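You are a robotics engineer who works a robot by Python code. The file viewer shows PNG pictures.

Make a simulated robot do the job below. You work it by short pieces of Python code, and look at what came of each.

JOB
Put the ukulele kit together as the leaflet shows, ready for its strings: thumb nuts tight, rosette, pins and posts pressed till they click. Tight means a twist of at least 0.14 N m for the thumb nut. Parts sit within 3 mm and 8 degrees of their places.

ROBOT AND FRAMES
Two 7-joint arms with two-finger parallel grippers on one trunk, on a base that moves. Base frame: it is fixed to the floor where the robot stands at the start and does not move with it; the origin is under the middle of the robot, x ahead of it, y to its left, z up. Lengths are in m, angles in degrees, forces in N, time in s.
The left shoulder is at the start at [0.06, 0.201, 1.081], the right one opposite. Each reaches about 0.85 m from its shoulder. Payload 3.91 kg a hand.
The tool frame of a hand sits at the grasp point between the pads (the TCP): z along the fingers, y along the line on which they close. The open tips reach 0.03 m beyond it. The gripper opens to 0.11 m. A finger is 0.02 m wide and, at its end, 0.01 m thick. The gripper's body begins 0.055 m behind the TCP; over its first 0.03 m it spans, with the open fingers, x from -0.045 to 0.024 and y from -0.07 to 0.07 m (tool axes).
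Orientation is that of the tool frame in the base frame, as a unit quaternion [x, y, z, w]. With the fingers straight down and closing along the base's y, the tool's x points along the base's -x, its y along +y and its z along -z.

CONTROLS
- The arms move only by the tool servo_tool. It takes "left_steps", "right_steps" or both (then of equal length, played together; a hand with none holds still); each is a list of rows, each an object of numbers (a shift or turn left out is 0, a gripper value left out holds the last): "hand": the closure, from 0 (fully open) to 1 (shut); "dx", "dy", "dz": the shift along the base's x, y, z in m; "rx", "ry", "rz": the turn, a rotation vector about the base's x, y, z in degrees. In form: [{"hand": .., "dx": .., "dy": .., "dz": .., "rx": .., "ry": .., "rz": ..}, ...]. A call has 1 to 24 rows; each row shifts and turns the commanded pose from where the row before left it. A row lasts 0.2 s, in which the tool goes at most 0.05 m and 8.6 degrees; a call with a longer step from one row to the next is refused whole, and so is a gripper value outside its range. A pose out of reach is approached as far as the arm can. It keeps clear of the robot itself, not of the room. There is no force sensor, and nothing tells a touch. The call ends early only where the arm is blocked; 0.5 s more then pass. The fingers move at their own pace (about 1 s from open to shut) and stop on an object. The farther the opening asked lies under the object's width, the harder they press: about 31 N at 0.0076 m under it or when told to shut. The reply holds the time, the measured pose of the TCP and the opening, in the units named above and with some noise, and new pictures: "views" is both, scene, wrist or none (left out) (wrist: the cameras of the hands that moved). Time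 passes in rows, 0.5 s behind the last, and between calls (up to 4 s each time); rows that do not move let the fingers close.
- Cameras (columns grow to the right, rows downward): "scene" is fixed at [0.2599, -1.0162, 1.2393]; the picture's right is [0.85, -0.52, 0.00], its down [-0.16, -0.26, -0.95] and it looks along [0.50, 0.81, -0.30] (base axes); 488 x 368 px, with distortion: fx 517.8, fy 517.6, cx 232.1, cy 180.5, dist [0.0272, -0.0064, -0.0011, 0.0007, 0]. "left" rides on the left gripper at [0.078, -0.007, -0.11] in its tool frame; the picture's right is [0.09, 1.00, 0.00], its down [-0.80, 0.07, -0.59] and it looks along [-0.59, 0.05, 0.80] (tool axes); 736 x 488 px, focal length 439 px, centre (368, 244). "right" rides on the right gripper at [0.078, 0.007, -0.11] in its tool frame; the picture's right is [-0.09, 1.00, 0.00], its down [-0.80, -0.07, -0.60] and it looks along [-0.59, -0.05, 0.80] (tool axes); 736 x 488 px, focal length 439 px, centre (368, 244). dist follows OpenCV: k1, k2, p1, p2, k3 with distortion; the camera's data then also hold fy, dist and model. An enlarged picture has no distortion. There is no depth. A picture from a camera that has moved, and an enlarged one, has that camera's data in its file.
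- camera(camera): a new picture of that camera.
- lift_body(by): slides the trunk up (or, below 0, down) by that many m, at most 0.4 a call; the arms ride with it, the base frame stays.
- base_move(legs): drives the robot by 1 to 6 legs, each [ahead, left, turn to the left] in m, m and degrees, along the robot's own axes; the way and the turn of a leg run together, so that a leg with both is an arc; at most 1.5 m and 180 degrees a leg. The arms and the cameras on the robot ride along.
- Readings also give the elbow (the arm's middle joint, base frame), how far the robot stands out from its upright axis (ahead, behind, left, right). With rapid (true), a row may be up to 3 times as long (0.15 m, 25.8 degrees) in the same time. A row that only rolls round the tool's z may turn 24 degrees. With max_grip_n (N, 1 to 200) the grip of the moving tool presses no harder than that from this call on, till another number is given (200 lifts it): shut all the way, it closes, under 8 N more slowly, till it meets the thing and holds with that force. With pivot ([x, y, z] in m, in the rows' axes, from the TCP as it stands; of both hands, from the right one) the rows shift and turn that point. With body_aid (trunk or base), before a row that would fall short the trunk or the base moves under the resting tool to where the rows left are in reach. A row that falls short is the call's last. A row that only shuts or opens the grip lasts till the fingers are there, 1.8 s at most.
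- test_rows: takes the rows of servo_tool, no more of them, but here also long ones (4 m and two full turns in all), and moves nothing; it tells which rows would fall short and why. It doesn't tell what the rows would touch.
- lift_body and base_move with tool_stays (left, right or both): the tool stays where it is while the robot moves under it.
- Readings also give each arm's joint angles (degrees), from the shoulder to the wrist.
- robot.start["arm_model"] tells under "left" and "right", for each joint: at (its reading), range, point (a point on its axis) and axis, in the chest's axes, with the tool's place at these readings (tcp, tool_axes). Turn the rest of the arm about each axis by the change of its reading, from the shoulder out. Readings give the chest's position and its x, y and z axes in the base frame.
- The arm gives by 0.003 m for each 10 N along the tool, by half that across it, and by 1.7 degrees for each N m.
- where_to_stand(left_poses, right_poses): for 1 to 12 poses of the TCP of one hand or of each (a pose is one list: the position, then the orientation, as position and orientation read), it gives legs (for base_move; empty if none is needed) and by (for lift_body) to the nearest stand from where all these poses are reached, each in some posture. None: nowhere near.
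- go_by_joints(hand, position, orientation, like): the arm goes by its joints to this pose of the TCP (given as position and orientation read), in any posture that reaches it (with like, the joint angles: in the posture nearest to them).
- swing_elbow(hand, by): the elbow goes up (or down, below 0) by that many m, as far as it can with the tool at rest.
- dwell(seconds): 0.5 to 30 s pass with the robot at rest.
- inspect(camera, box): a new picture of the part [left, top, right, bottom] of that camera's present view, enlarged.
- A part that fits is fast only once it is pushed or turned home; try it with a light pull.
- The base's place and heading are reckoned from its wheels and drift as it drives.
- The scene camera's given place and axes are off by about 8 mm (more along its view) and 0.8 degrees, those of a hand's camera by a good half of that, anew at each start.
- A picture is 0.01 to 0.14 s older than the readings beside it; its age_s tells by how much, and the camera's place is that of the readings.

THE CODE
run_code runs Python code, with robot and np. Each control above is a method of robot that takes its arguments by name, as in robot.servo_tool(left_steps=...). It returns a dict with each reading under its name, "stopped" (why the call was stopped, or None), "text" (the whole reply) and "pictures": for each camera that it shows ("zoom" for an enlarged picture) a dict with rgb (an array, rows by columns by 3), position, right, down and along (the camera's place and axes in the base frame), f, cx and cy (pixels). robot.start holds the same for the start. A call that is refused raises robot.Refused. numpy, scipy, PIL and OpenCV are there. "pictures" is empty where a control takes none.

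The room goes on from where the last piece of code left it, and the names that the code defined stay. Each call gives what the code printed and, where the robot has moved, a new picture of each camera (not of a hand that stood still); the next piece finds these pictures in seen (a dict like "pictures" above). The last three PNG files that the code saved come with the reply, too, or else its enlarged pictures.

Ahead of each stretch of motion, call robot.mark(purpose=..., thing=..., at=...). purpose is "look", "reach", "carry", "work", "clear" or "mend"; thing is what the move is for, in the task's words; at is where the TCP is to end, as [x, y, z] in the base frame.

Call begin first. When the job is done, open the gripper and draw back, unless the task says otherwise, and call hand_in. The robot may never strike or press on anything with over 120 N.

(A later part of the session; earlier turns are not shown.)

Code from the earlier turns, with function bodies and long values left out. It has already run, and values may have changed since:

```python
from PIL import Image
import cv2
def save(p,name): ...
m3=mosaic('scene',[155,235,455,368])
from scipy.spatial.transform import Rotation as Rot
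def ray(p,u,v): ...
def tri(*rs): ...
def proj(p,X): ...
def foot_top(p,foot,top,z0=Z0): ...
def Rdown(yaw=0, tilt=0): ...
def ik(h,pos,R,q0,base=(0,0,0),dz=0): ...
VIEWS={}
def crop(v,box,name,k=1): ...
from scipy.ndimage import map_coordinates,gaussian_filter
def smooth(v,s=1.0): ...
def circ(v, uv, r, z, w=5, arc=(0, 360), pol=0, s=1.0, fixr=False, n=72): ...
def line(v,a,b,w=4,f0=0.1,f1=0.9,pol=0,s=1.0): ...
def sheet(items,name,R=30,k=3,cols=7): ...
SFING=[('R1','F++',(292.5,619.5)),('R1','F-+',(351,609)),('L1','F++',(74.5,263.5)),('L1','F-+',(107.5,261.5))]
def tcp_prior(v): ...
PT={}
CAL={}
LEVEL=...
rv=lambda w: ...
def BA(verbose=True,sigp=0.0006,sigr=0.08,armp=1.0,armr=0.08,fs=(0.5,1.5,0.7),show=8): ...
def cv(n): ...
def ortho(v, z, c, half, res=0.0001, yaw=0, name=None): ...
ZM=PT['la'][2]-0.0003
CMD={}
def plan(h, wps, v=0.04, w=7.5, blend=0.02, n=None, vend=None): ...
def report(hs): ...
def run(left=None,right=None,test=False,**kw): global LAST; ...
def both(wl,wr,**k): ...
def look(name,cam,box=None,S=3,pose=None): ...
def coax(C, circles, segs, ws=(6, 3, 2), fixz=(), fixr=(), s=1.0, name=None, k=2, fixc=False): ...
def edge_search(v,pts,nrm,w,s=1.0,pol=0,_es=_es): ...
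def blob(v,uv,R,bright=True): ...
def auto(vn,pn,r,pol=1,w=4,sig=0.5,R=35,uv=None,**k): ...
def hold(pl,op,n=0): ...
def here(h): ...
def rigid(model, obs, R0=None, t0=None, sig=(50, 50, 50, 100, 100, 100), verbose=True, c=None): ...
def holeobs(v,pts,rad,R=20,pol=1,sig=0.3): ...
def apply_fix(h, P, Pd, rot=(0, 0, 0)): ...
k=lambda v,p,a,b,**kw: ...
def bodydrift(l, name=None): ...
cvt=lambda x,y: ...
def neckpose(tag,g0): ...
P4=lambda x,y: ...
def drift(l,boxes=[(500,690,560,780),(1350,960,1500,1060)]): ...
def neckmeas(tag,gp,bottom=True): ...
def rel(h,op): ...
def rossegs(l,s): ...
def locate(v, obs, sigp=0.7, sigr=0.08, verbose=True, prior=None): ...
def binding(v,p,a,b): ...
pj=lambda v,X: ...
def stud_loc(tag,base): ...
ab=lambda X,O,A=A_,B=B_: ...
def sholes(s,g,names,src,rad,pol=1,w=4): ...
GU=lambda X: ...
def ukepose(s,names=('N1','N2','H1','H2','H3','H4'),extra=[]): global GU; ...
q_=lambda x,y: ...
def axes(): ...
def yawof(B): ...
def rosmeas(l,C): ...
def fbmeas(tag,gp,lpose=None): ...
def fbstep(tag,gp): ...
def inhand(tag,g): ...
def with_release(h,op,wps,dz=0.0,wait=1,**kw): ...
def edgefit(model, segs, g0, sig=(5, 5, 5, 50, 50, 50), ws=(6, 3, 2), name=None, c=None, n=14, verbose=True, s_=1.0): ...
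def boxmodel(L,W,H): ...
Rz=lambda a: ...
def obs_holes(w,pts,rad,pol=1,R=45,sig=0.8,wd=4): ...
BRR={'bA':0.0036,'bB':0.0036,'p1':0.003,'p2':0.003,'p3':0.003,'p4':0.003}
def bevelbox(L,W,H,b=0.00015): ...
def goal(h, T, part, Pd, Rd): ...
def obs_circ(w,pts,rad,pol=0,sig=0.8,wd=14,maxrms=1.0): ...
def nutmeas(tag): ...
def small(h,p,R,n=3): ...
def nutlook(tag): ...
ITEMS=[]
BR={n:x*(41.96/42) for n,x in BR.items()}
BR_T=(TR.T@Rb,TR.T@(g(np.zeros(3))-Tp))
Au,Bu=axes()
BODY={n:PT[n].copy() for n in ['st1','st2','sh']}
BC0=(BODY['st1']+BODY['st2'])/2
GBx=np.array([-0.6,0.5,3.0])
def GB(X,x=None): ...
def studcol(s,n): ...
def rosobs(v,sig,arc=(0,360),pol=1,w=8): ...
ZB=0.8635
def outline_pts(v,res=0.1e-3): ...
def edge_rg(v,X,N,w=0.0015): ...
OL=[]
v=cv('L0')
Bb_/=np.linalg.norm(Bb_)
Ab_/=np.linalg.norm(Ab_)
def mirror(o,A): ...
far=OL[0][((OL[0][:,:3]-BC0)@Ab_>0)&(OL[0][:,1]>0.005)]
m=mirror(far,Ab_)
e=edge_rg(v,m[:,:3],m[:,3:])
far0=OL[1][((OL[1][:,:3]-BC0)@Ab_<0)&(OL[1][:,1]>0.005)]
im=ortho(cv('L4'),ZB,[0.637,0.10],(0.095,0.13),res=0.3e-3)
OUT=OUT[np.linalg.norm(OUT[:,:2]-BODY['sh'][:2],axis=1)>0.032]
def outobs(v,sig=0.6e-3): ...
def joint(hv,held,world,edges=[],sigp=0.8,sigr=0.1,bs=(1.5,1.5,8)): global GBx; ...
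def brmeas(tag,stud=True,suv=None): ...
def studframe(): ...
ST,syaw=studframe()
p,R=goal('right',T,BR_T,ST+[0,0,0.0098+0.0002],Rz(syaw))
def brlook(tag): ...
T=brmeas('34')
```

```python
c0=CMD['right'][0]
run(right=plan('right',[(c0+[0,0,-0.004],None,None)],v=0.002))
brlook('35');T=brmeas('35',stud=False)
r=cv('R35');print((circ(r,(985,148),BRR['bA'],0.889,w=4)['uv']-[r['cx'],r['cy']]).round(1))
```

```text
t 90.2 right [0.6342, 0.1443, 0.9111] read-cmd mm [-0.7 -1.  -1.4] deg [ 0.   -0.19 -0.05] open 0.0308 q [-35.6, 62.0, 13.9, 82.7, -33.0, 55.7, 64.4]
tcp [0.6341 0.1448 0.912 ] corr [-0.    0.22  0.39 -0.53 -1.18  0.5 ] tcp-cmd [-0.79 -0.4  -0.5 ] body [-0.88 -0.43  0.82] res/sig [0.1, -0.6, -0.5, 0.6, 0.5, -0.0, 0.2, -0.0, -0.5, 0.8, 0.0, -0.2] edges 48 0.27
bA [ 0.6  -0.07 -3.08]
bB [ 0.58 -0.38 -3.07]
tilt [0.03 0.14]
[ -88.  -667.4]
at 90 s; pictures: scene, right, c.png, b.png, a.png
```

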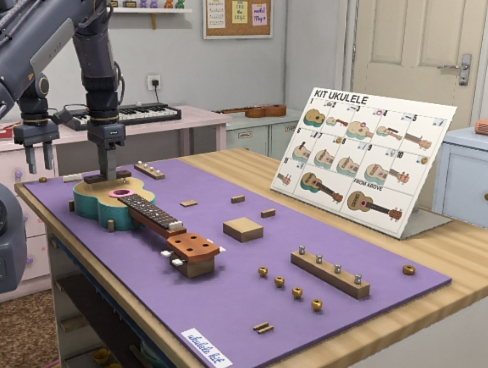

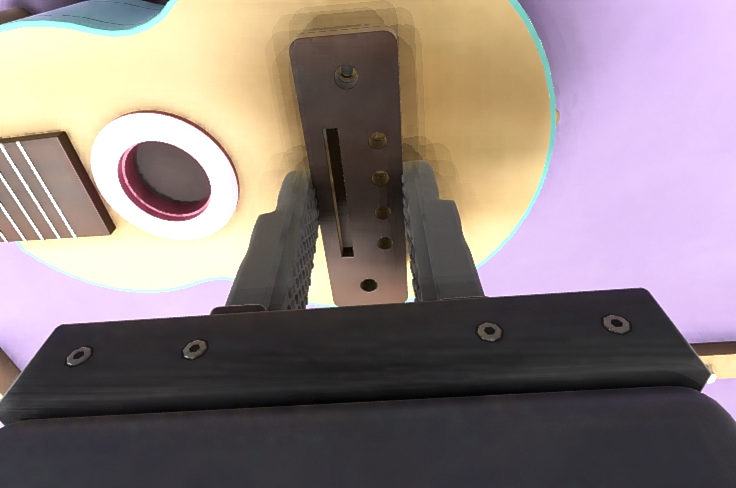

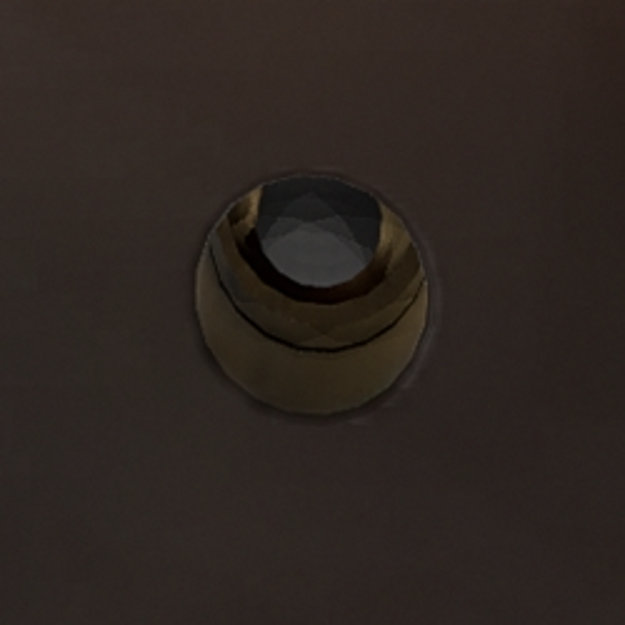

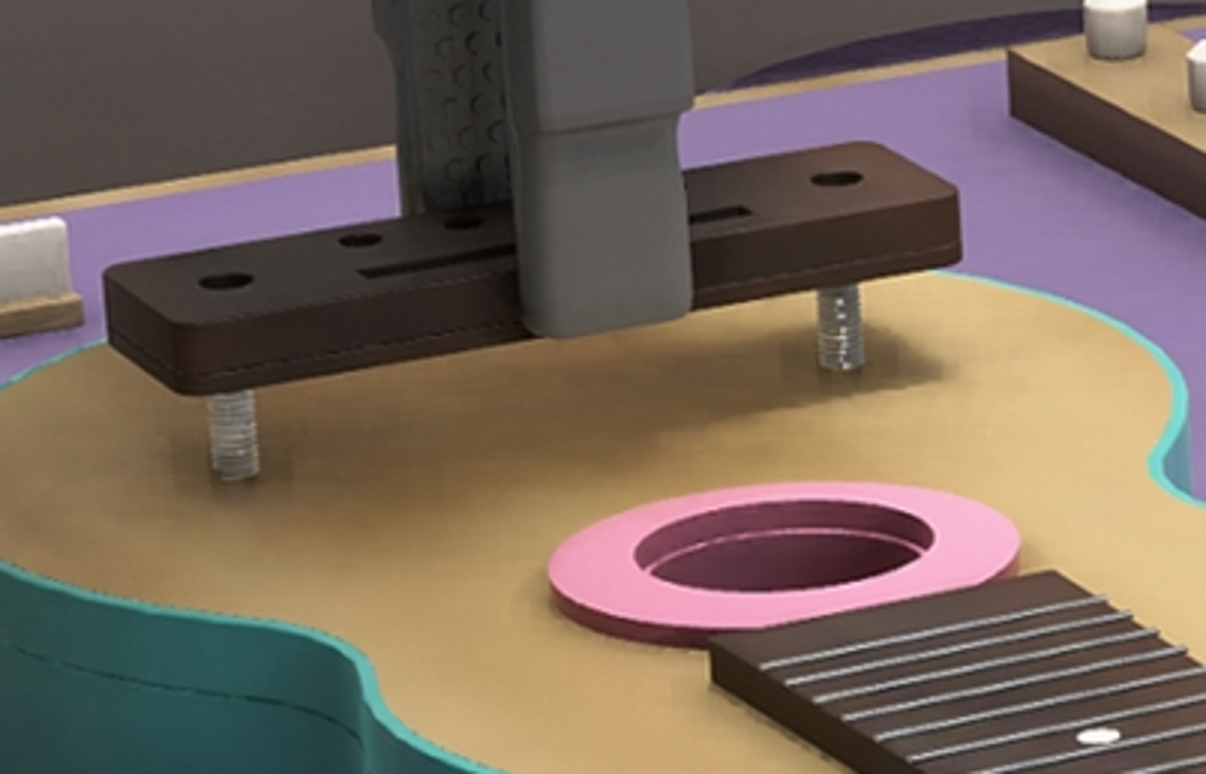

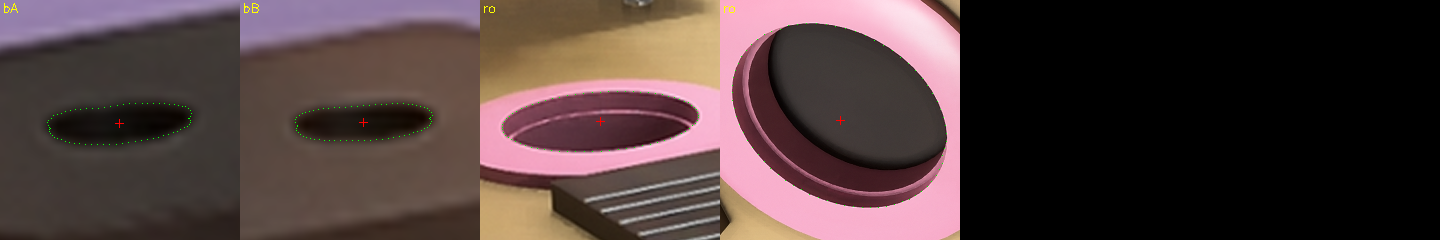

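```python
c0=CMD['right'][0]
run(right=plan('right',[(c0-0.0003*Au+[0,0,-0.0185],None,None)],v=0.005))
brlook('36');T=brmeas('36',stud=False)
m3c=cv('m3')
for z in [0.818,0.8195,0.821]:
    m=circ(m3c,(1519,192),0.0033,z,w=3,pol=1);print(z,m['C'],m['r'])
print(foot_top(m3c,(1517,226),(1519,192),ZM+0.0002))
crop(m3,[1460,160,1580,260],'a.png',6)
```

```text
t 91.5 right [0.6353, 0.1451, 0.8956] read-cmd mm [ 0.7 -0.1  1.6] deg [ 0.   -0.19 -0.05] open 0.0308 q [-35.5, 63.9, 13.1, 82.7, -33.5, 53.8, 64.6]
tcp [0.6334 0.1437 0.8949] corr [-1.4  -1.85 -0.27 -2.47 -2.01  1.54] tcp-cmd [-1.17 -1.51  0.89] body [-1.75 -2.46  1.68] res/sig [3.8, -1.8, -1.1, -1.0, -3.6, 0.0, 4.2, 0.0, -1.3, 3.6, -2.4, 0.6] edges 43 0.49
bA [  0.86   0.78 -20.19]
bB [  0.84   0.48 -20.17]
tilt [0.02 0.23]
0.818 [ 0.9738 -0.4612  0.818 ] 0.0032847245084571403
0.8195 [ 0.9712 -0.4632  0.8195] 0.0032729677586428884
0.821 [ 0.9687 -0.4651  0.821 ] 0.0032612130119225864
(array([ 0.9708, -0.4641,  0.8088]), np.float64(0.011056866673004984))
at 92 s; pictures: scene, right, c.png, b.png, a.png
```

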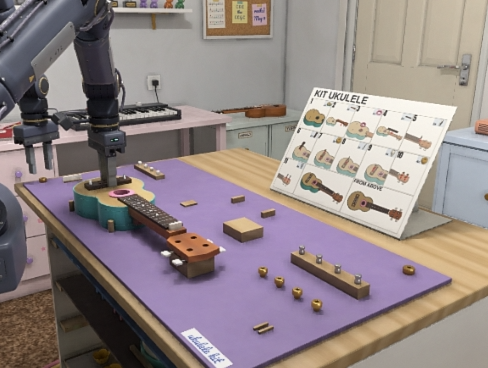

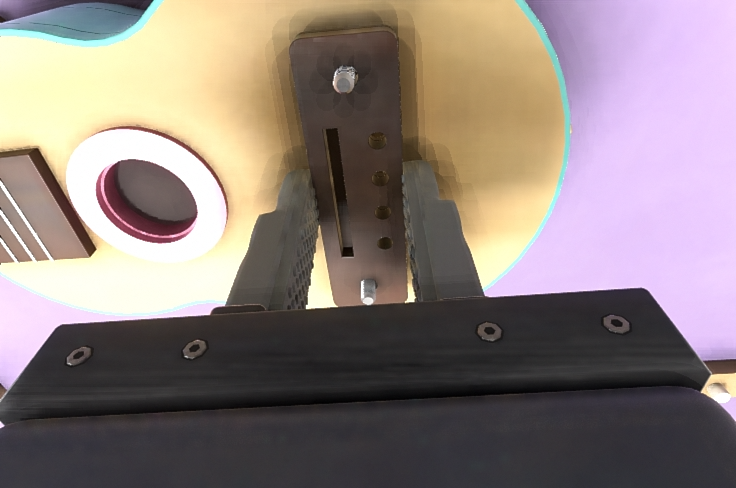

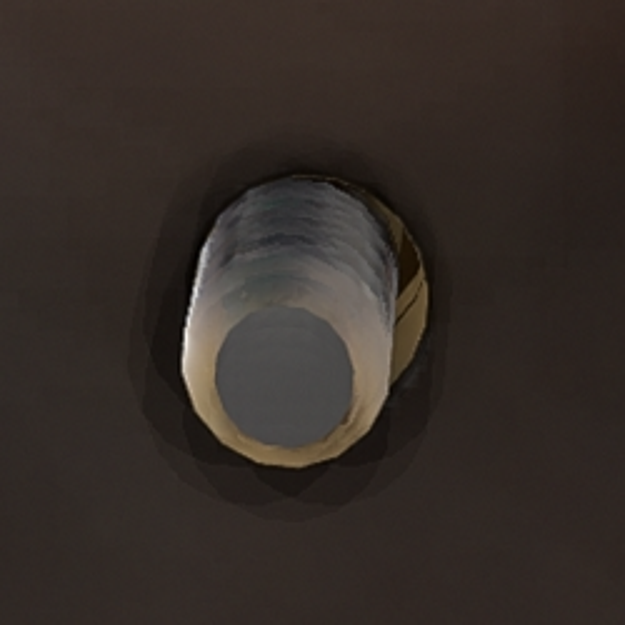

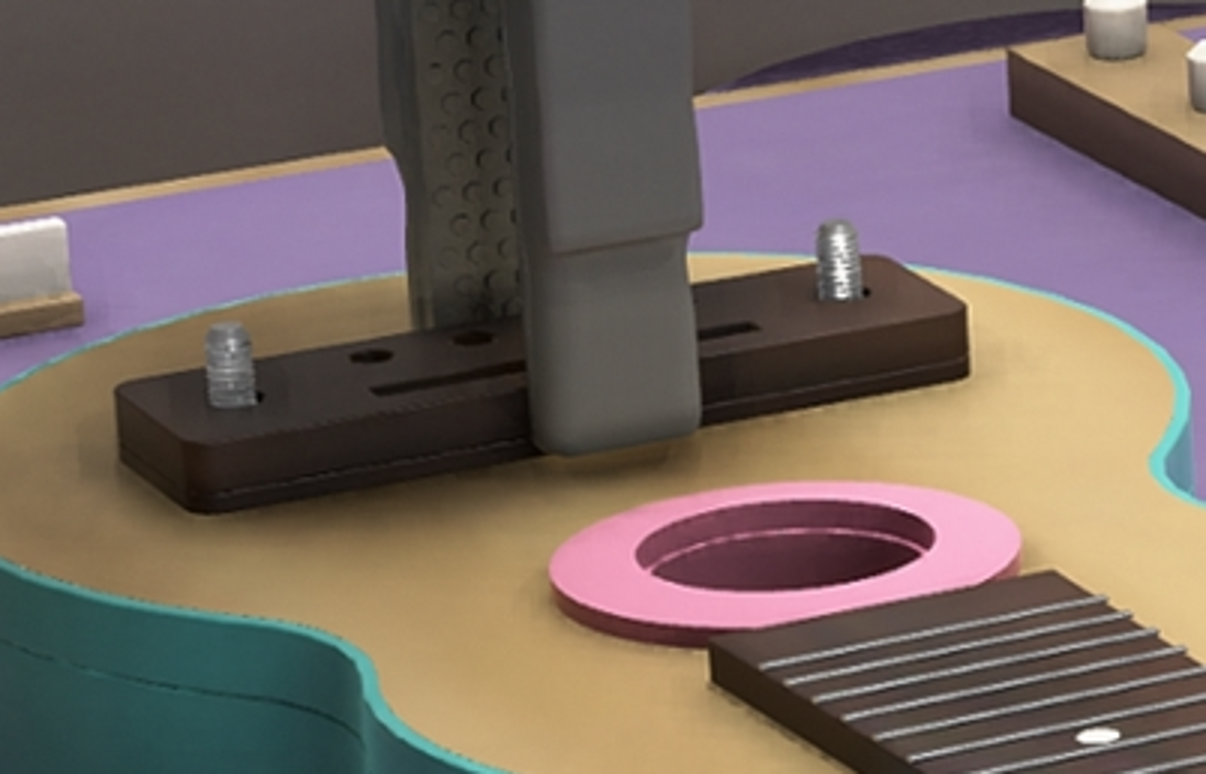

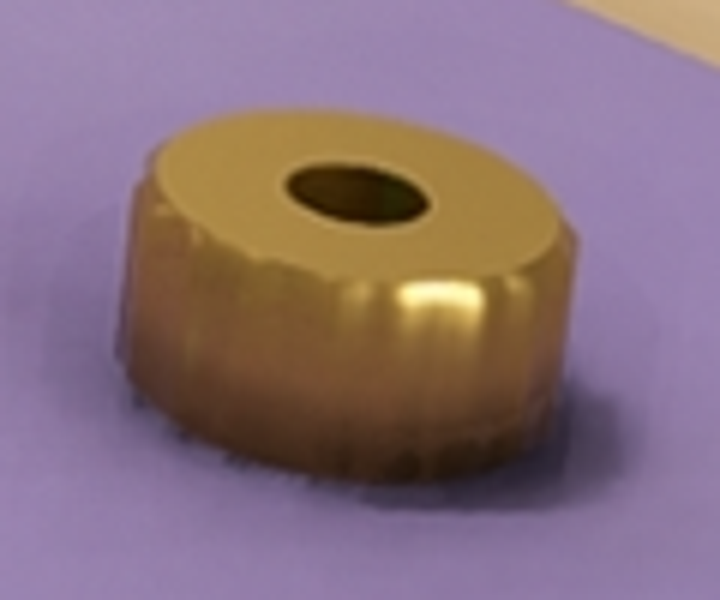

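```python
GBx=np.array([-0.88,-0.43,0.0])
TRn=np.array([0.9712,-0.4632,0.8195])
def tiltgrasp(C,yaw,tilt,zlow):
    # nut axis crosses the tip edge 5 mm from its low corner; low corner at height zlow
    R=Rdown(yaw,tilt);M=R.as_matrix();tip=np.array([C[0],C[1],zlow+0.005*np.sin(np.radians(tilt))])
    return tip-M@[0.005,0,0.0307],R
c0=CMD['right'][0]
for tilt in [20,24,28,32]:
    p,R=tiltgrasp(TRn,-22,tilt,0.810)
    pl=plan('right',[(c0+[0,0,0.05],None,None),([0.75,-0.25,0.96],Rdown(-15,tilt*0.6),None),(p+[0,0,0.03],R,None),(p,R,None)],v=0.04)
    print(tilt,p,ik('right',p+[0.015,0,-0.008],R,np.array([26,62,0,42,-19,68,-20.]),(0.2437,0,0.004)));run(right=pl,test=True)
```

```text
20 [ 0.9658 -0.461   0.8423] (array([ 21.,  86.,   6.,   2., -26.,  64.,   2.]), np.float64(5.4))
22 right hand would fall short: row 21 (row 21: joint 4 at its end (1 is at the shoulder); short by 0.006 m and 0.0 degrees; no clear posture reaches the last pose from here; it does with the base 0.1 m ahead and 0.0 to the left; it does with the tool turned by [-11.0, -28.0, 0.0] degrees about the base axes; with body_aid the robot looks for a place from which the rows are in reach)
24 [ 0.9639 -0.4602  0.8421] (array([ 21.,  79.,  -3.,  19., -19.,  52.,   5.]), np.float64(0.0))
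22 every row is in reach
28 [ 0.9619 -0.4595  0.8418] (array([ 20.,  74.,  -5.,  30., -18.,  41.,   7.]), np.float64(0.0))
22 every row is in reach
32 [ 0.96   -0.4587  0.8413] (array([ 19.,  71.,  -8.,  38., -17.,  32.,   9.]), np.float64(0.0))
22 every row is in reach
at 92 s; pictures: scene
```

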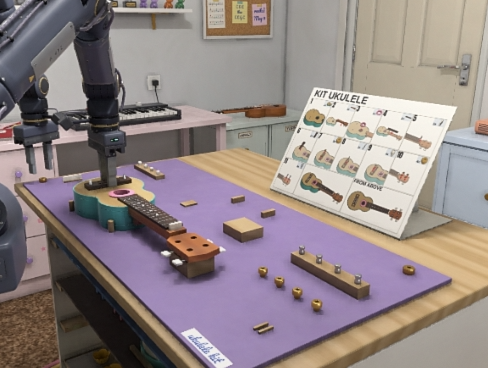

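```python
pT,RT=tiltgrasp(TRn,-22,24.5,0.810)
pl0,pl=with_release('right',0.042,[(c0+[0,0,0.04],None,None),([0.75,-0.22,0.96],Rdown(-15,14),0.036),(pT+[-0.01,0.005,0.05],RT,None),(pT+[0,0,0.028],RT,None)],dz=0.002,blend=0.03)
robot.mark(purpose='clear',thing='bridge',at=(c0+[0,0,0.04]).tolist())
run(right=pl0)
robot.mark(purpose='reach',thing='thumb nut',at=pT.tolist())
run(right=pl)
v=look('R37','right',[250,50,480,290],4);save(v,'a.png')
v=look('L37','left',[300,90,420,200],6)
s=cv(look('S37','scene',[78,162,145,205],6));crop(s,[0,0,402,258],'b.png',3)
s=cv(look('S37b','scene',[18,150,90,195],6));crop(s,[0,0,432,270],'c.png',3)
```

```text
t 92.4 right [0.6326, 0.1446, 0.8947] read-cmd mm [-2.  -0.6 -1.3] deg [-0.   -0.07 -0.05] open 0.042 q [-35.5, 63.9, 13.1, 82.9, -33.5, 53.6, 64.8]
t 97.9 right [0.9627, -0.4601, 0.8676] read-cmd mm [-0.9  0.  -2.5] deg [-0.06 -0.08 -0.07] open 0.036 q [22.1, 73.9, 7.8, 24.8, -31.1, 51.2, 8.9]
at 98 s; pictures: scene, right, a.png, b.png, c.png
```

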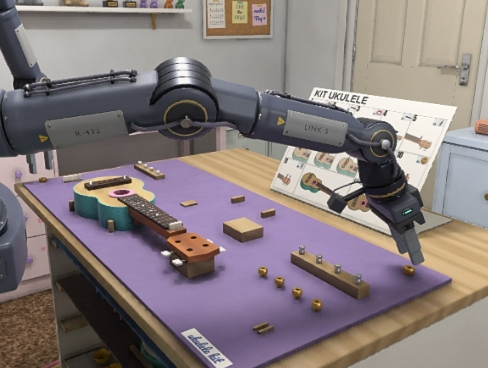

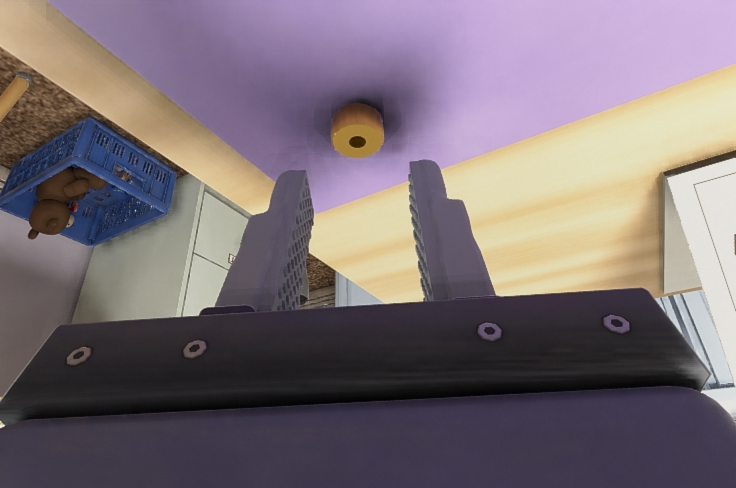

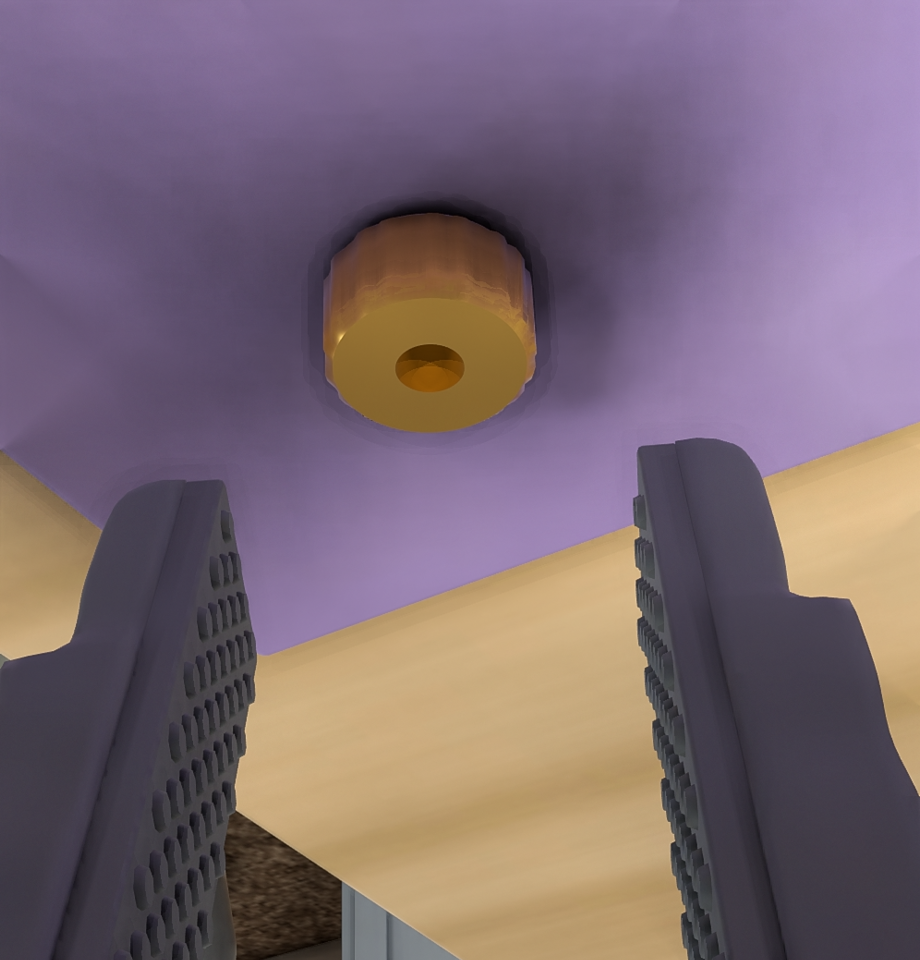

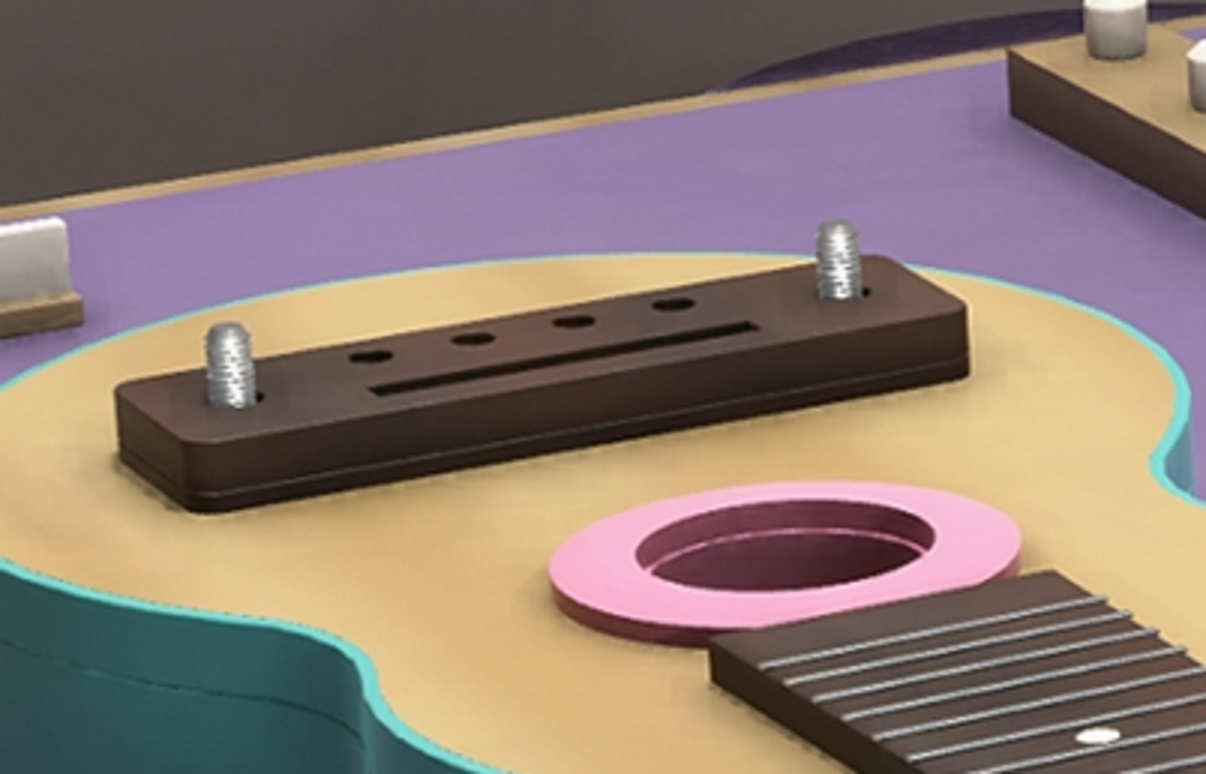

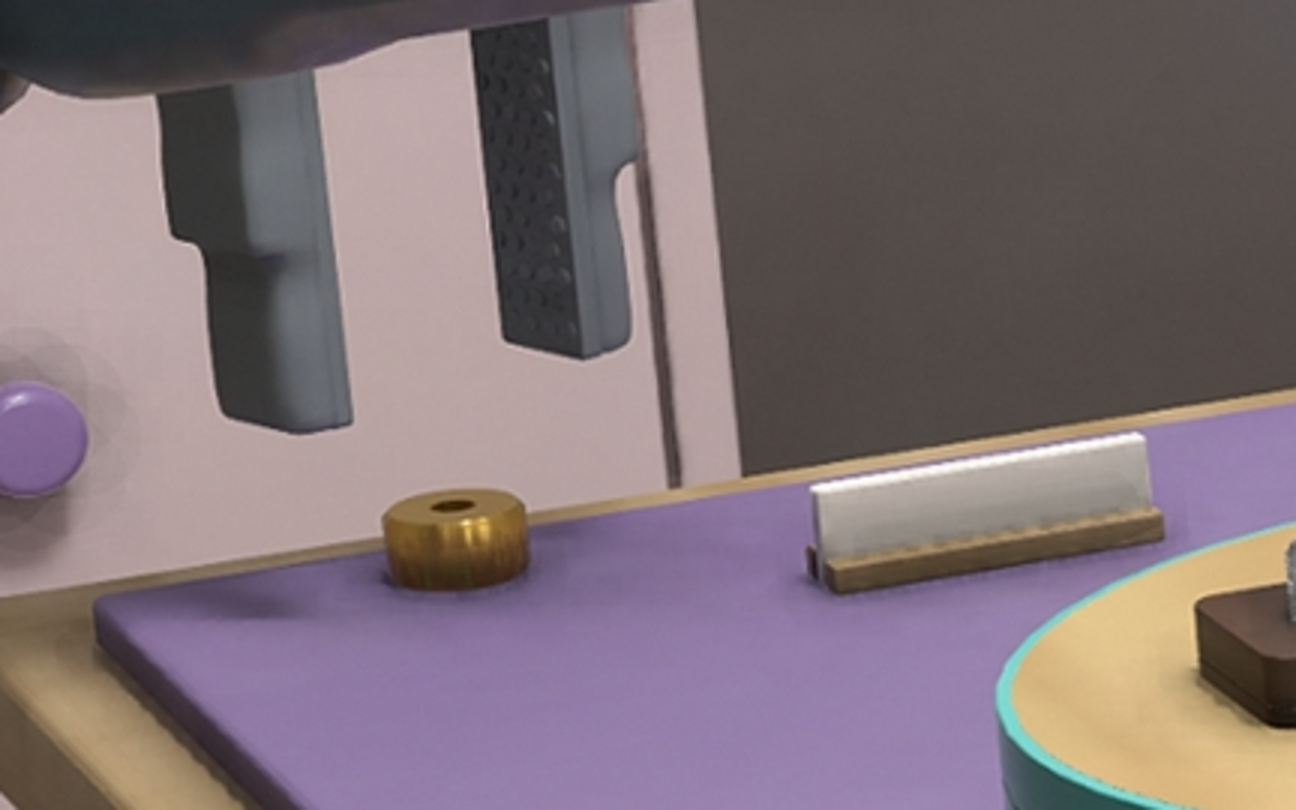

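```python
ITEMS.clear()
auto('L37','tL',0.0033,uv=((437/4+250-300)*6,(587/4-90)*6),pol=0,w=6,sig=0.8)
PT['tR']=TRn.copy();auto('R37','tR',0.0033,uv=(430,368),pol=0,w=4,sig=0.8);auto('m3','tR',0.0033,uv=(1519,192),w=3,sig=0.4)
SFING+= [('L37','F--',np.array([502,342])/3,'S37b'),('L37','F+-',np.array([583,360])/3,'S37b')]
sheet(ITEMS,'a.png',R=60,k=2,cols=6);ITEMS.clear()
LEVEL.append((['tL','tR'],0.3))
sd=BA(sigp=0.0008,show=3)
print(PT['tL'],PT['tR'],PT['st1'],BODY['st1'],PT['la'])
l=cv('L37');print(l['tcp'][0],CMD['left'][0]);r=cv('R37');print(r['tcp'][0],CMD['right'][0])
coax(PT['tL'],{'h':[0.0033,PT['tL'][2]],'top':[0.0097,PT['tL'][2]],'bot':[0.0105,0.8095]},[(l,'h',0,360,0),(l,'top',0,360,0),(l,'bot',250,340,0),(cv('S37b'),'top',0,160,0),(cv('S37b'),'h',0,360,1),(cv('S37b'),'bot',200,310,0)],ws=(4,3,2),name='b.png')
```

```text
d mm [-0.3  0.4  0. ] L37 tL d=6.72 rms 0.04 [0.5434 0.439  0.8195]
   d mm [ 0.37 -0.47  0.  ] R37 tR d=6.77 rms 0.02 [ 0.9716 -0.4637  0.8195]
   d mm [0.02 0.03 0.  ] m3 tR d=6.55 rms 0.02 [ 0.9712 -0.4632  0.8195]
chi2 51.3 226 it 3
scene [ 4.51  7.78 -2.03  6.   -5.55 -6.83] [1.3 1.4 1.3 0.6 0.9 0.9]
left [ -3.02   2.8   -3.31   0.96 -10.93   0.93] [0.3 0.4 0.7 2.1 2.1 1.4]
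right [ 2.42  2.44 -5.79 -3.09  3.41 -3.25] [0.3 0.3 0.7 1.3 1.4 1.2]
odo/finger [-1.92  0.67  1.51 -0.35  0.61  0.24] [0.9 1.1 1.3 0.  0.1 0.7]
armL [ 0.31 -0.14 -0.05 -0.06 -0.22 -0.27] [0.8 0.8 0.8 1.3 1.4 1.2]
armR [-0.38  0.02  0.08 -0.19 -0.27  0.06] [0.8 0.8 0.8 1.1 1.1 1.1]
R31 [-0.22  0.4   0.38  0.02  0.02 -0.46]
L37 [ 0.28 -0.12  0.13 -0.01  0.03 -0.04]
R37 [-0.04  0.11 -0.1   0.02  0.01  0.  ]
[('m1', 'bd2', [-0.2, -2.1]), ('m1', 'bc1', [-0.3, -1.9]), ('m1', 'bd1', [-1.1, -1.2]), ('R12', 'F++', [2.8, -0.4])]
[0.5436 0.439  0.8194] [ 0.9713 -0.4635  0.8195] [0.5917 0.1434 0.8829] [0.5917 0.1433 0.8829] [ 0.5428 -0.4201  0.8092]
[0.542  0.4381 0.8698] [0.5437 0.4386 0.8705]
[ 0.962  -0.4596  0.8678] [ 0.9636 -0.4601  0.8701]
C [0.5436 0.439 ] {'h': ('d6.74', 'z0.8195'), 'top': ('d18.93', 'z0.8195'), 'bot': ('d20.40', 'z0.8087')} [0.04, 0.2, 1.06, 0.13, 0.1, 0.13]
at 98 s; pictures: a.png
```

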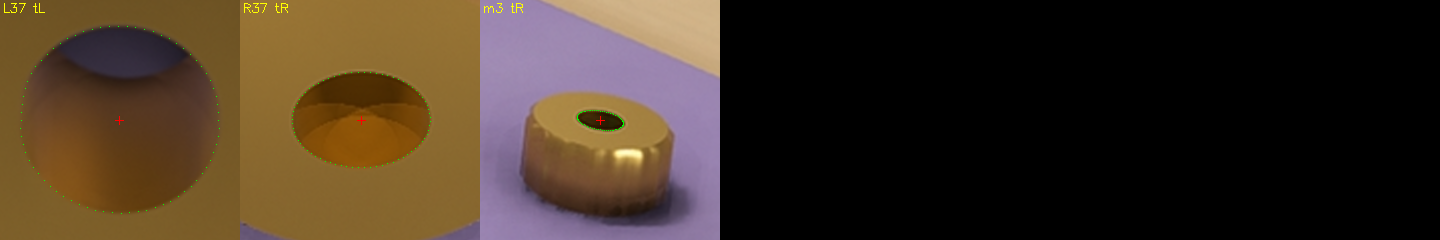

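```python
tg=CMD['left'][0]+np.array([PT['tL'][0],PT['tL'][1],0.8414])-l['tcp'][0]
robot.mark(purpose='reach',thing='thumb nut',at=tg.tolist())
run(left=hold(plan('left',[(tg+[0,0,0.012],None,0.032),(tg,None,0.032)],v=0.013,blend=0.006),0.0,1),max_grip_n=20)
l=cv(look('L38','left',[300,110,420,230],6));s=cv(look('S38','scene',[25,160,65,192],6));crop(s,[0,0,240,192],'b.png',4);save(l,'c.png')
def nutfit(l,s,C,name='a.png'):
    a=circ(l,proj(l,C),0.00337,C[2],w=20,fixr=True);a=circ(l,a['uv'],0.00337,C[2],w=4);b=circ(l,a['uv'],0.00947,C[2],w=5)
    print('hole d',a['r']*2000,a['rms'],'top d',b['r']*2000,b['rms'],a['C'],b['C']);return a,b
a,b=nutfit(l,s,PT['tL']);Tp,TR=l['tcp'];print(TR.T@(a['C']-Tp)*1000,Tp)
m=circ(s,blob(s,proj(s,PT['tL']),9,False),0.0033,0.8195,w=2,pol=1);print(m['C'],tri(ray(s,*m['uv']),ray(l,*a['uv'])))
```

```text
t 100.2 left [0.5432, 0.4386, 0.8413] read-cmd mm [-2.1 -0.9 -0.7] deg [ 0.1  -0.06 -0.19] open 0.019 q [17.9, 32.3, -31.9, 115.3, 5.3, 22.1, 66.9]
hole d 6.754132993306285 0.08142201896177362 top d 19.279608342541586 0.52495566760752 [0.544  0.4382 0.8194] [0.5438 0.4384 0.8194]
[ 0.6411  0.0425 22.1203] [0.5437 0.4388 0.8415]
[0.5451 0.4383 0.8195] (array([0.5445, 0.4378, 0.8198]), [0.48, 0.48])
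at 100 s; pictures: scene, left, b.png, c.png
```

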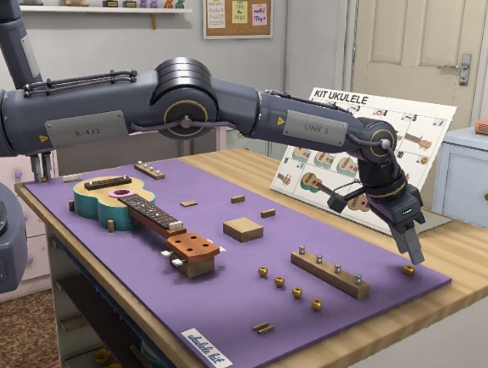

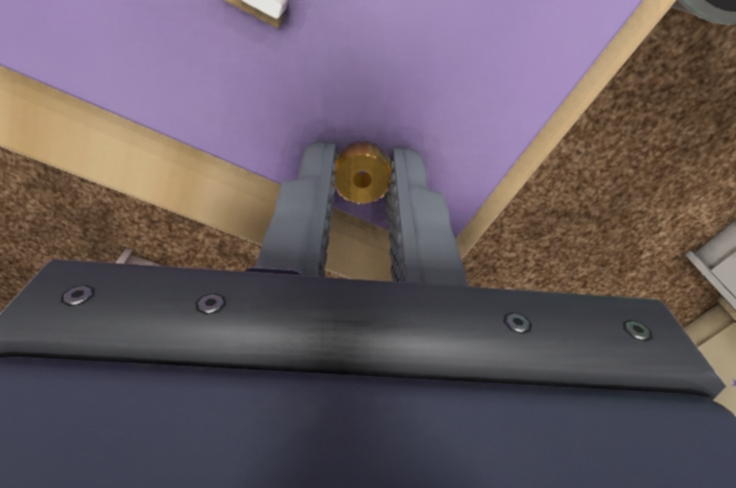

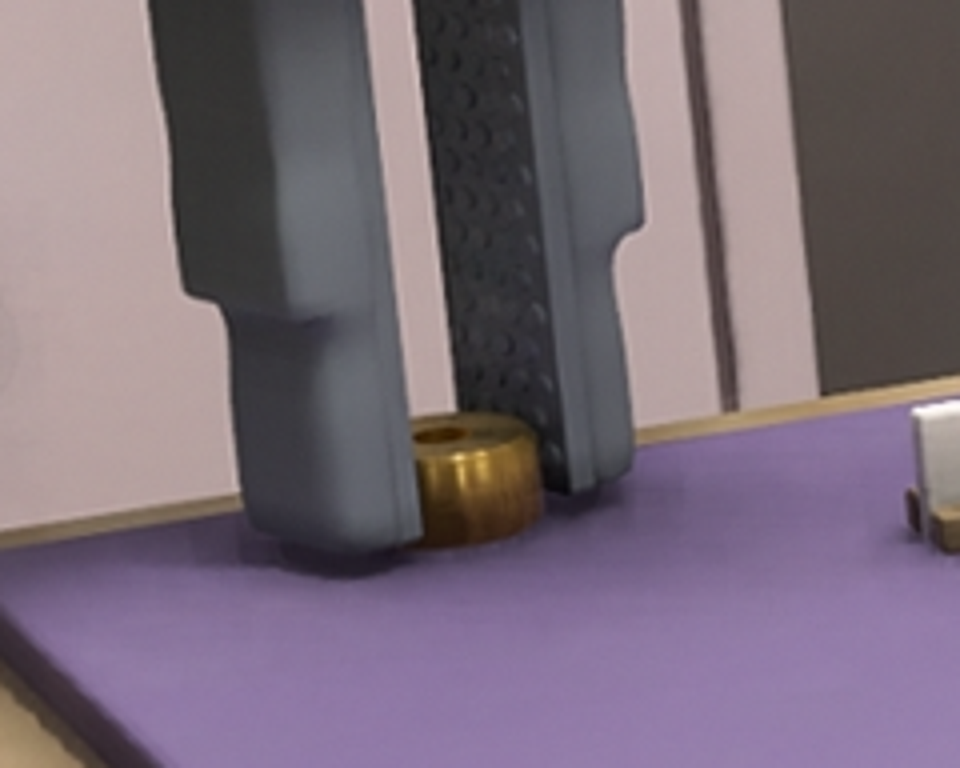

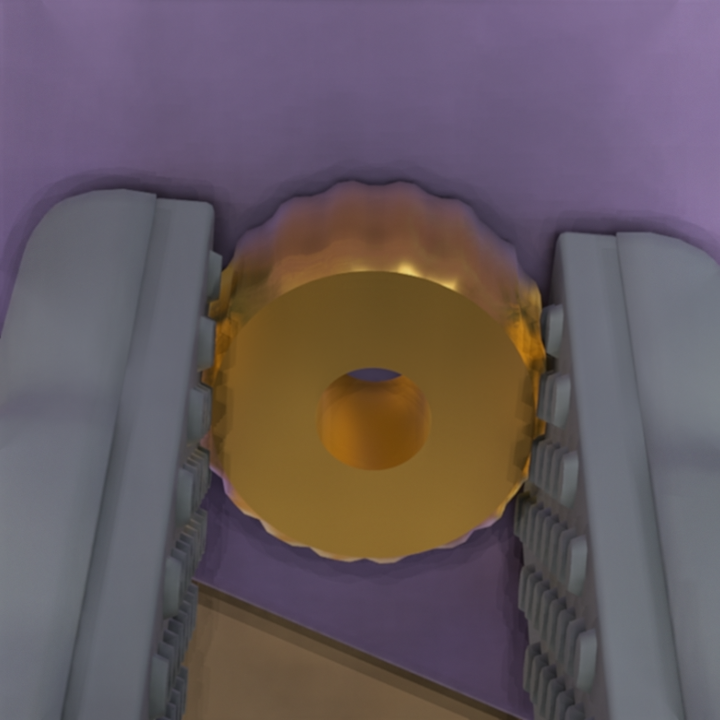

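```python
TN_T=np.array([0.0006,0.0,0.0221]);HT=0.0106
def goalpt(h,T,Xt,Pd,Rd=None):
    Rd=T[1] if Rd is None else Rd
    return CMD[h][0]+(Pd-Rd@Xt)-T[0],Rot.from_matrix(Rd@T[1].T)*CMD[h][1]
S1=GB(BODY['st1'])
p,R=goalpt('left',l['tcp'],TN_T,S1+[0,0,HT+0.004],Rdown(115).as_matrix());c0=CMD['left'][0];print(p)
pl=plan('left',[(c0+[0,-0.003,0.045],None,None),([p[0]-0.01,0.26,0.945],R,None),(p+[0,0.004,0.02],R,None),(p,R,None)],v=0.035,blend=0.025)
run(left=pl,test=True)
robot.mark(purpose='carry',thing='thumb nut',at=(p-[0,0,0.005]).tolist())
run(left=pl)
l=cv(look('L39','left',[170,0,620,290],3));s=cv(look('S39','scene',[72,160,140,205],6));crop(s,[0,0,408,270],'b.png',3);save(l,'c.png')
```

```text
[0.5922 0.144  0.9201]
12 every row is in reach
t 103.7 left [0.589, 0.1449, 0.9193] read-cmd mm [-3.2  0.9 -0.8] deg [ 0.2  -0.11 -0.29] open 0.0189 q [-43.5, 34.6, -37.7, 124.0, 1.0, 31.1, 124.5]
at 104 s; pictures: scene, left, b.png, c.png
```

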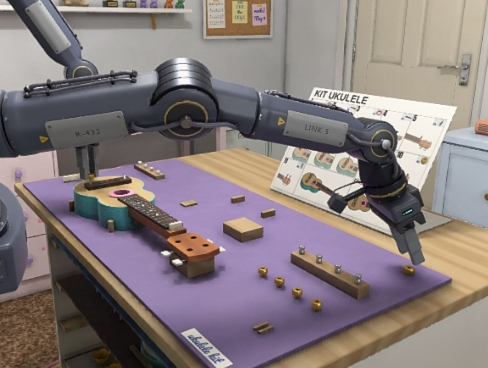

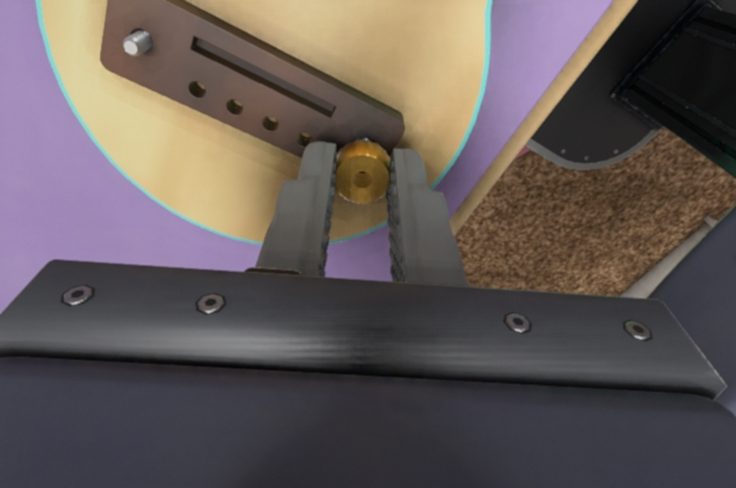

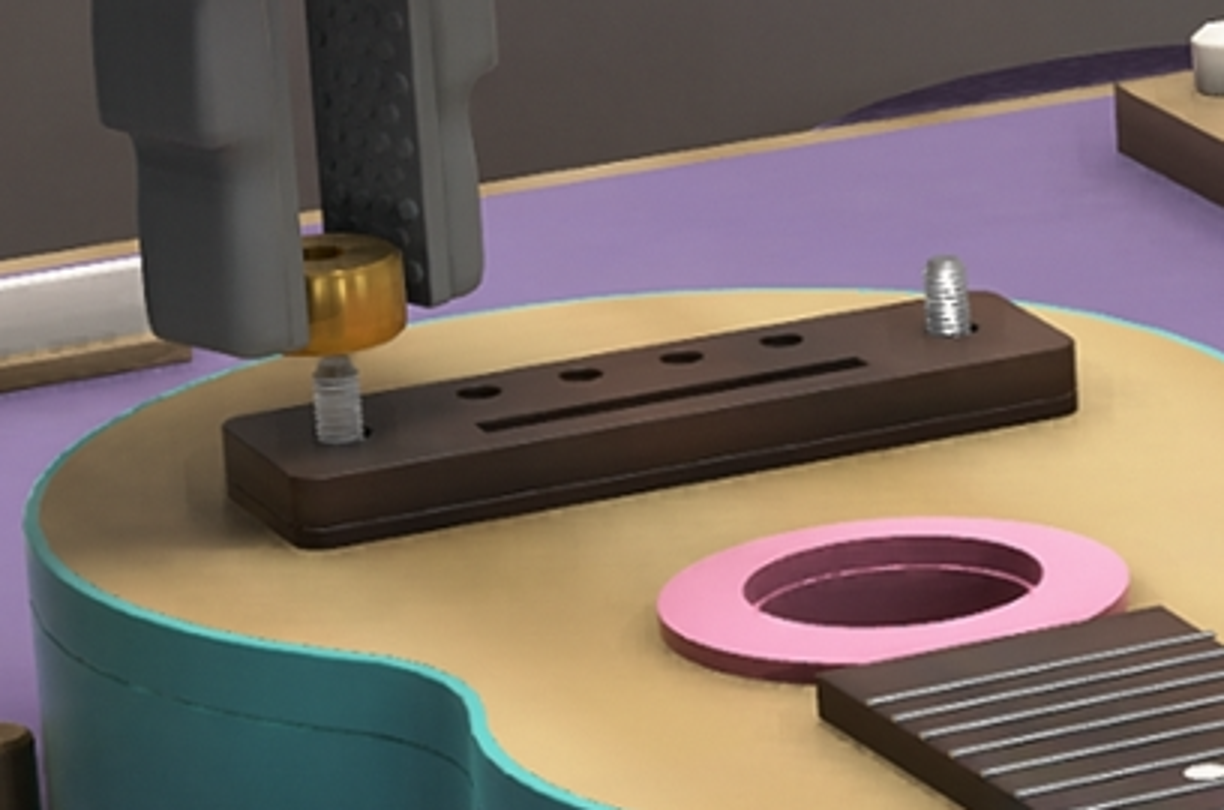

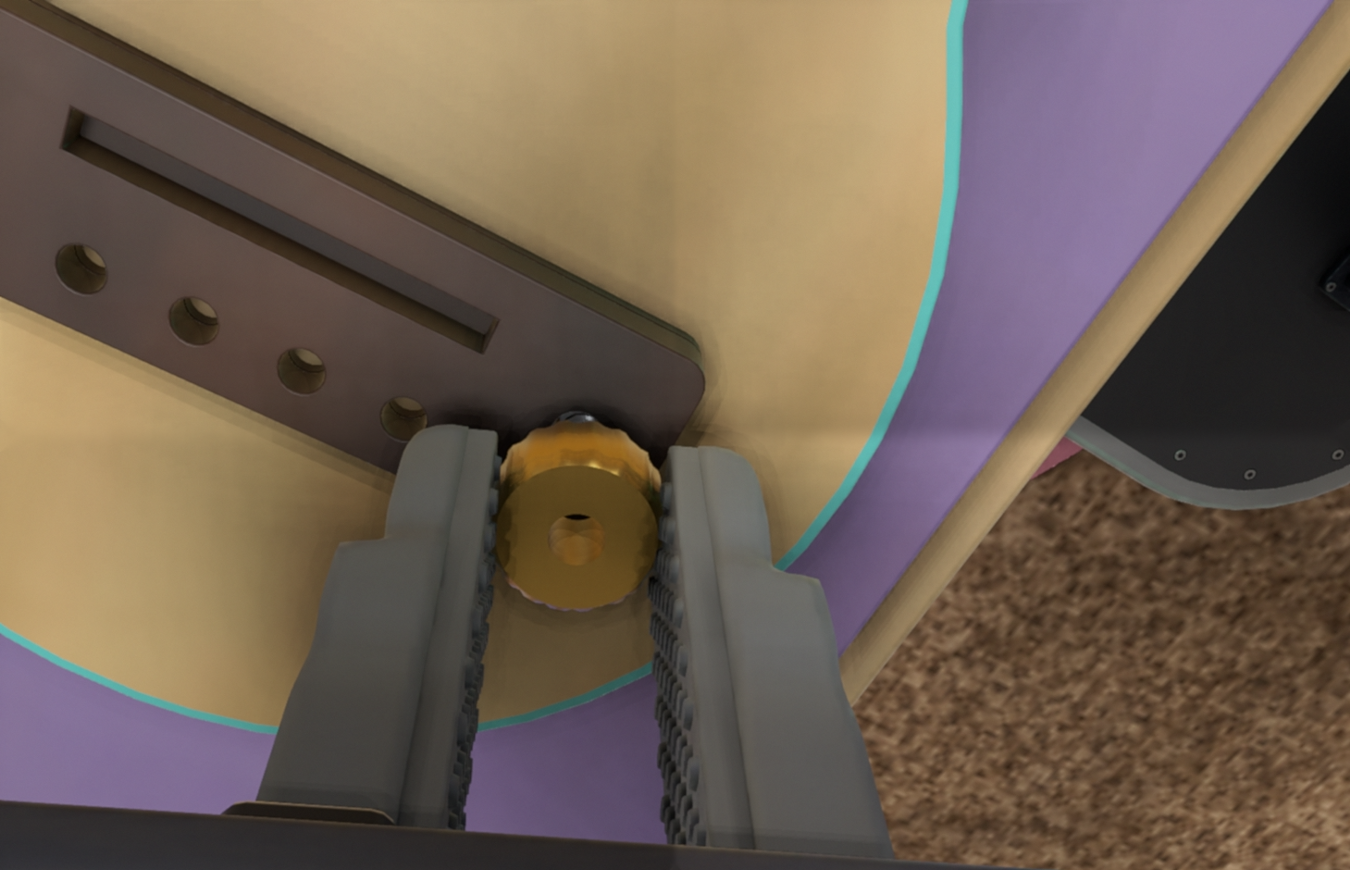

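```python
BODY['sb1']=BODY['st1']-[0,0,0.005];BODY['sb2']=BODY['st2']-[0,0,0.005]
def studcol(s,n):
    X=GB(BODY[n]);rr=s['right']*0.003
    e=[line(s,proj(s,X+sg*rr+[0,0,0.0022]),proj(s,X+sg*rr-[0,0,0.0022]),w=3,f0=0,f1=1) for sg in (-1,1)]
    uv=np.mean([(a+b)/2 for a,b,_ in e],0);return (s,BODY[n],uv,(0.35,50))
def studobs(v,n,sig=1.0):
    X=GB(BODY[n]);m=circ(v,blob(v,proj(v,X),int(0.004*v['f']/np.linalg.norm(X-v['position'])),True)*0+proj(v,X),0.002,X[2],w=10,pol=0,fixr=True)
    best=None
    for du in(-12,0,12):
        for dv in(-12,0,12):
            m=circ(v,proj(v,X)+np.array([du,dv])*v['f']/1755,0.002,X[2],w=5,pol=0,fixr=True,n=36)
            if best is None or m['rms']<best['rms']: best=m
    ITEMS.append((n,v,dict(best,R=0.005*v['f']/np.linalg.norm(X-v['position']))));return (v,BODY[n],best['uv'],sig)
def small_view(name,h,X,half,pose,S=6):
    b=cv(pose);uv=proj(b,X);u=(uv[0]-b['cx'])/b['f']*438.8+368;v_=(uv[1]-b['cy'])/b['f']*438.8+244
    l_=int(np.clip(u-half,0,736-2*half));t_=int(np.clip(v_-half,0,488-2*half));return cv(look(name,h,[l_,t_,l_+2*half,t_+2*half],S,pose=pose))
def nutobs(s,X):
    a=circ(s,proj(s,X),0.00337,X[2],w=4,pol=1,fixr=True);a=circ(s,a['uv'],0.00337,X[2],w=2,pol=1,fixr=True);ITEMS.append(('nut',s,dict(a,R=30)));return a['uv']
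def tnmeas(tag,h,Xt,stud,other,sidecols=True,Rt=None):
    c=h[0].upper();w=cv(c+tag);s=cv('S'+tag);Tp,TR=w['tcp']
    world=[rosobs(s,0.5,w=4)]+[studcol(s,n) for n in sidecols]
    if other: world.append(studobs(small_view(c+tag+'s',h,GB(BODY[other]),30,c+tag),other,1.5))
    T=joint(c+tag,[],world,outobs(w),bs=(0.7,0.7,4))
    try:
        held=[(s,Xt,nutobs(s,T[0]+T[1]@Xt),0.6)];T=joint(c+tag,held,world,outobs(w),bs=(0.7,0.7,4))
    except Exception as e: print(e)
    X=T[0]+T[1]@Xt;print('nut bottom - stud top',((X-[0,0,HT]-GB(BODY[stud]))*1000).round(2),'tilt',np.degrees(T[1][:2,2]).round(2))
    sheet(ITEMS,'a.png',R=40,k=3,cols=6);ITEMS.clear();return T
T=tnmeas('39','left',TN_T,'st1','st2',['sb1','sb2'])
l=cv('L39');print(T[1].T@(circ(l,(577,539),0.00337,(T[0]+T[1]@TN_T)[2],w=4)['C']-T[0])*1000)
```

```text
tcp [0.5895 0.1463 0.9193] corr [-0.2   1.12 -0.29 -3.63 -0.99  2.66] tcp-cmd [-2.64  2.28 -0.77] body [-0.85 -0.18  0.65] res/sig [-1.3, 1.1, -0.4, -0.0, 4.0, -0.0, -1.0, 1.6] edges 34 0.46
tcp [0.5898 0.1464 0.9194] corr [ 0.08  1.23 -0.16 -3.27 -0.2   2.79] tcp-cmd [-2.36  2.39 -0.64] body [-0.63  0.09 -0.79] res/sig [-3.2, 1.0, -1.3, 0.7, 0.4, -0.0, 4.9, -0.0, -0.4, 2.5] edges 34 0.4
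nut bottom - stud top [-1.03  2.47  3.84] tilt [ 0.05 -0.05]
[ 0.7696  0.1089 22.1001]
at 104 s; pictures: a.png
```

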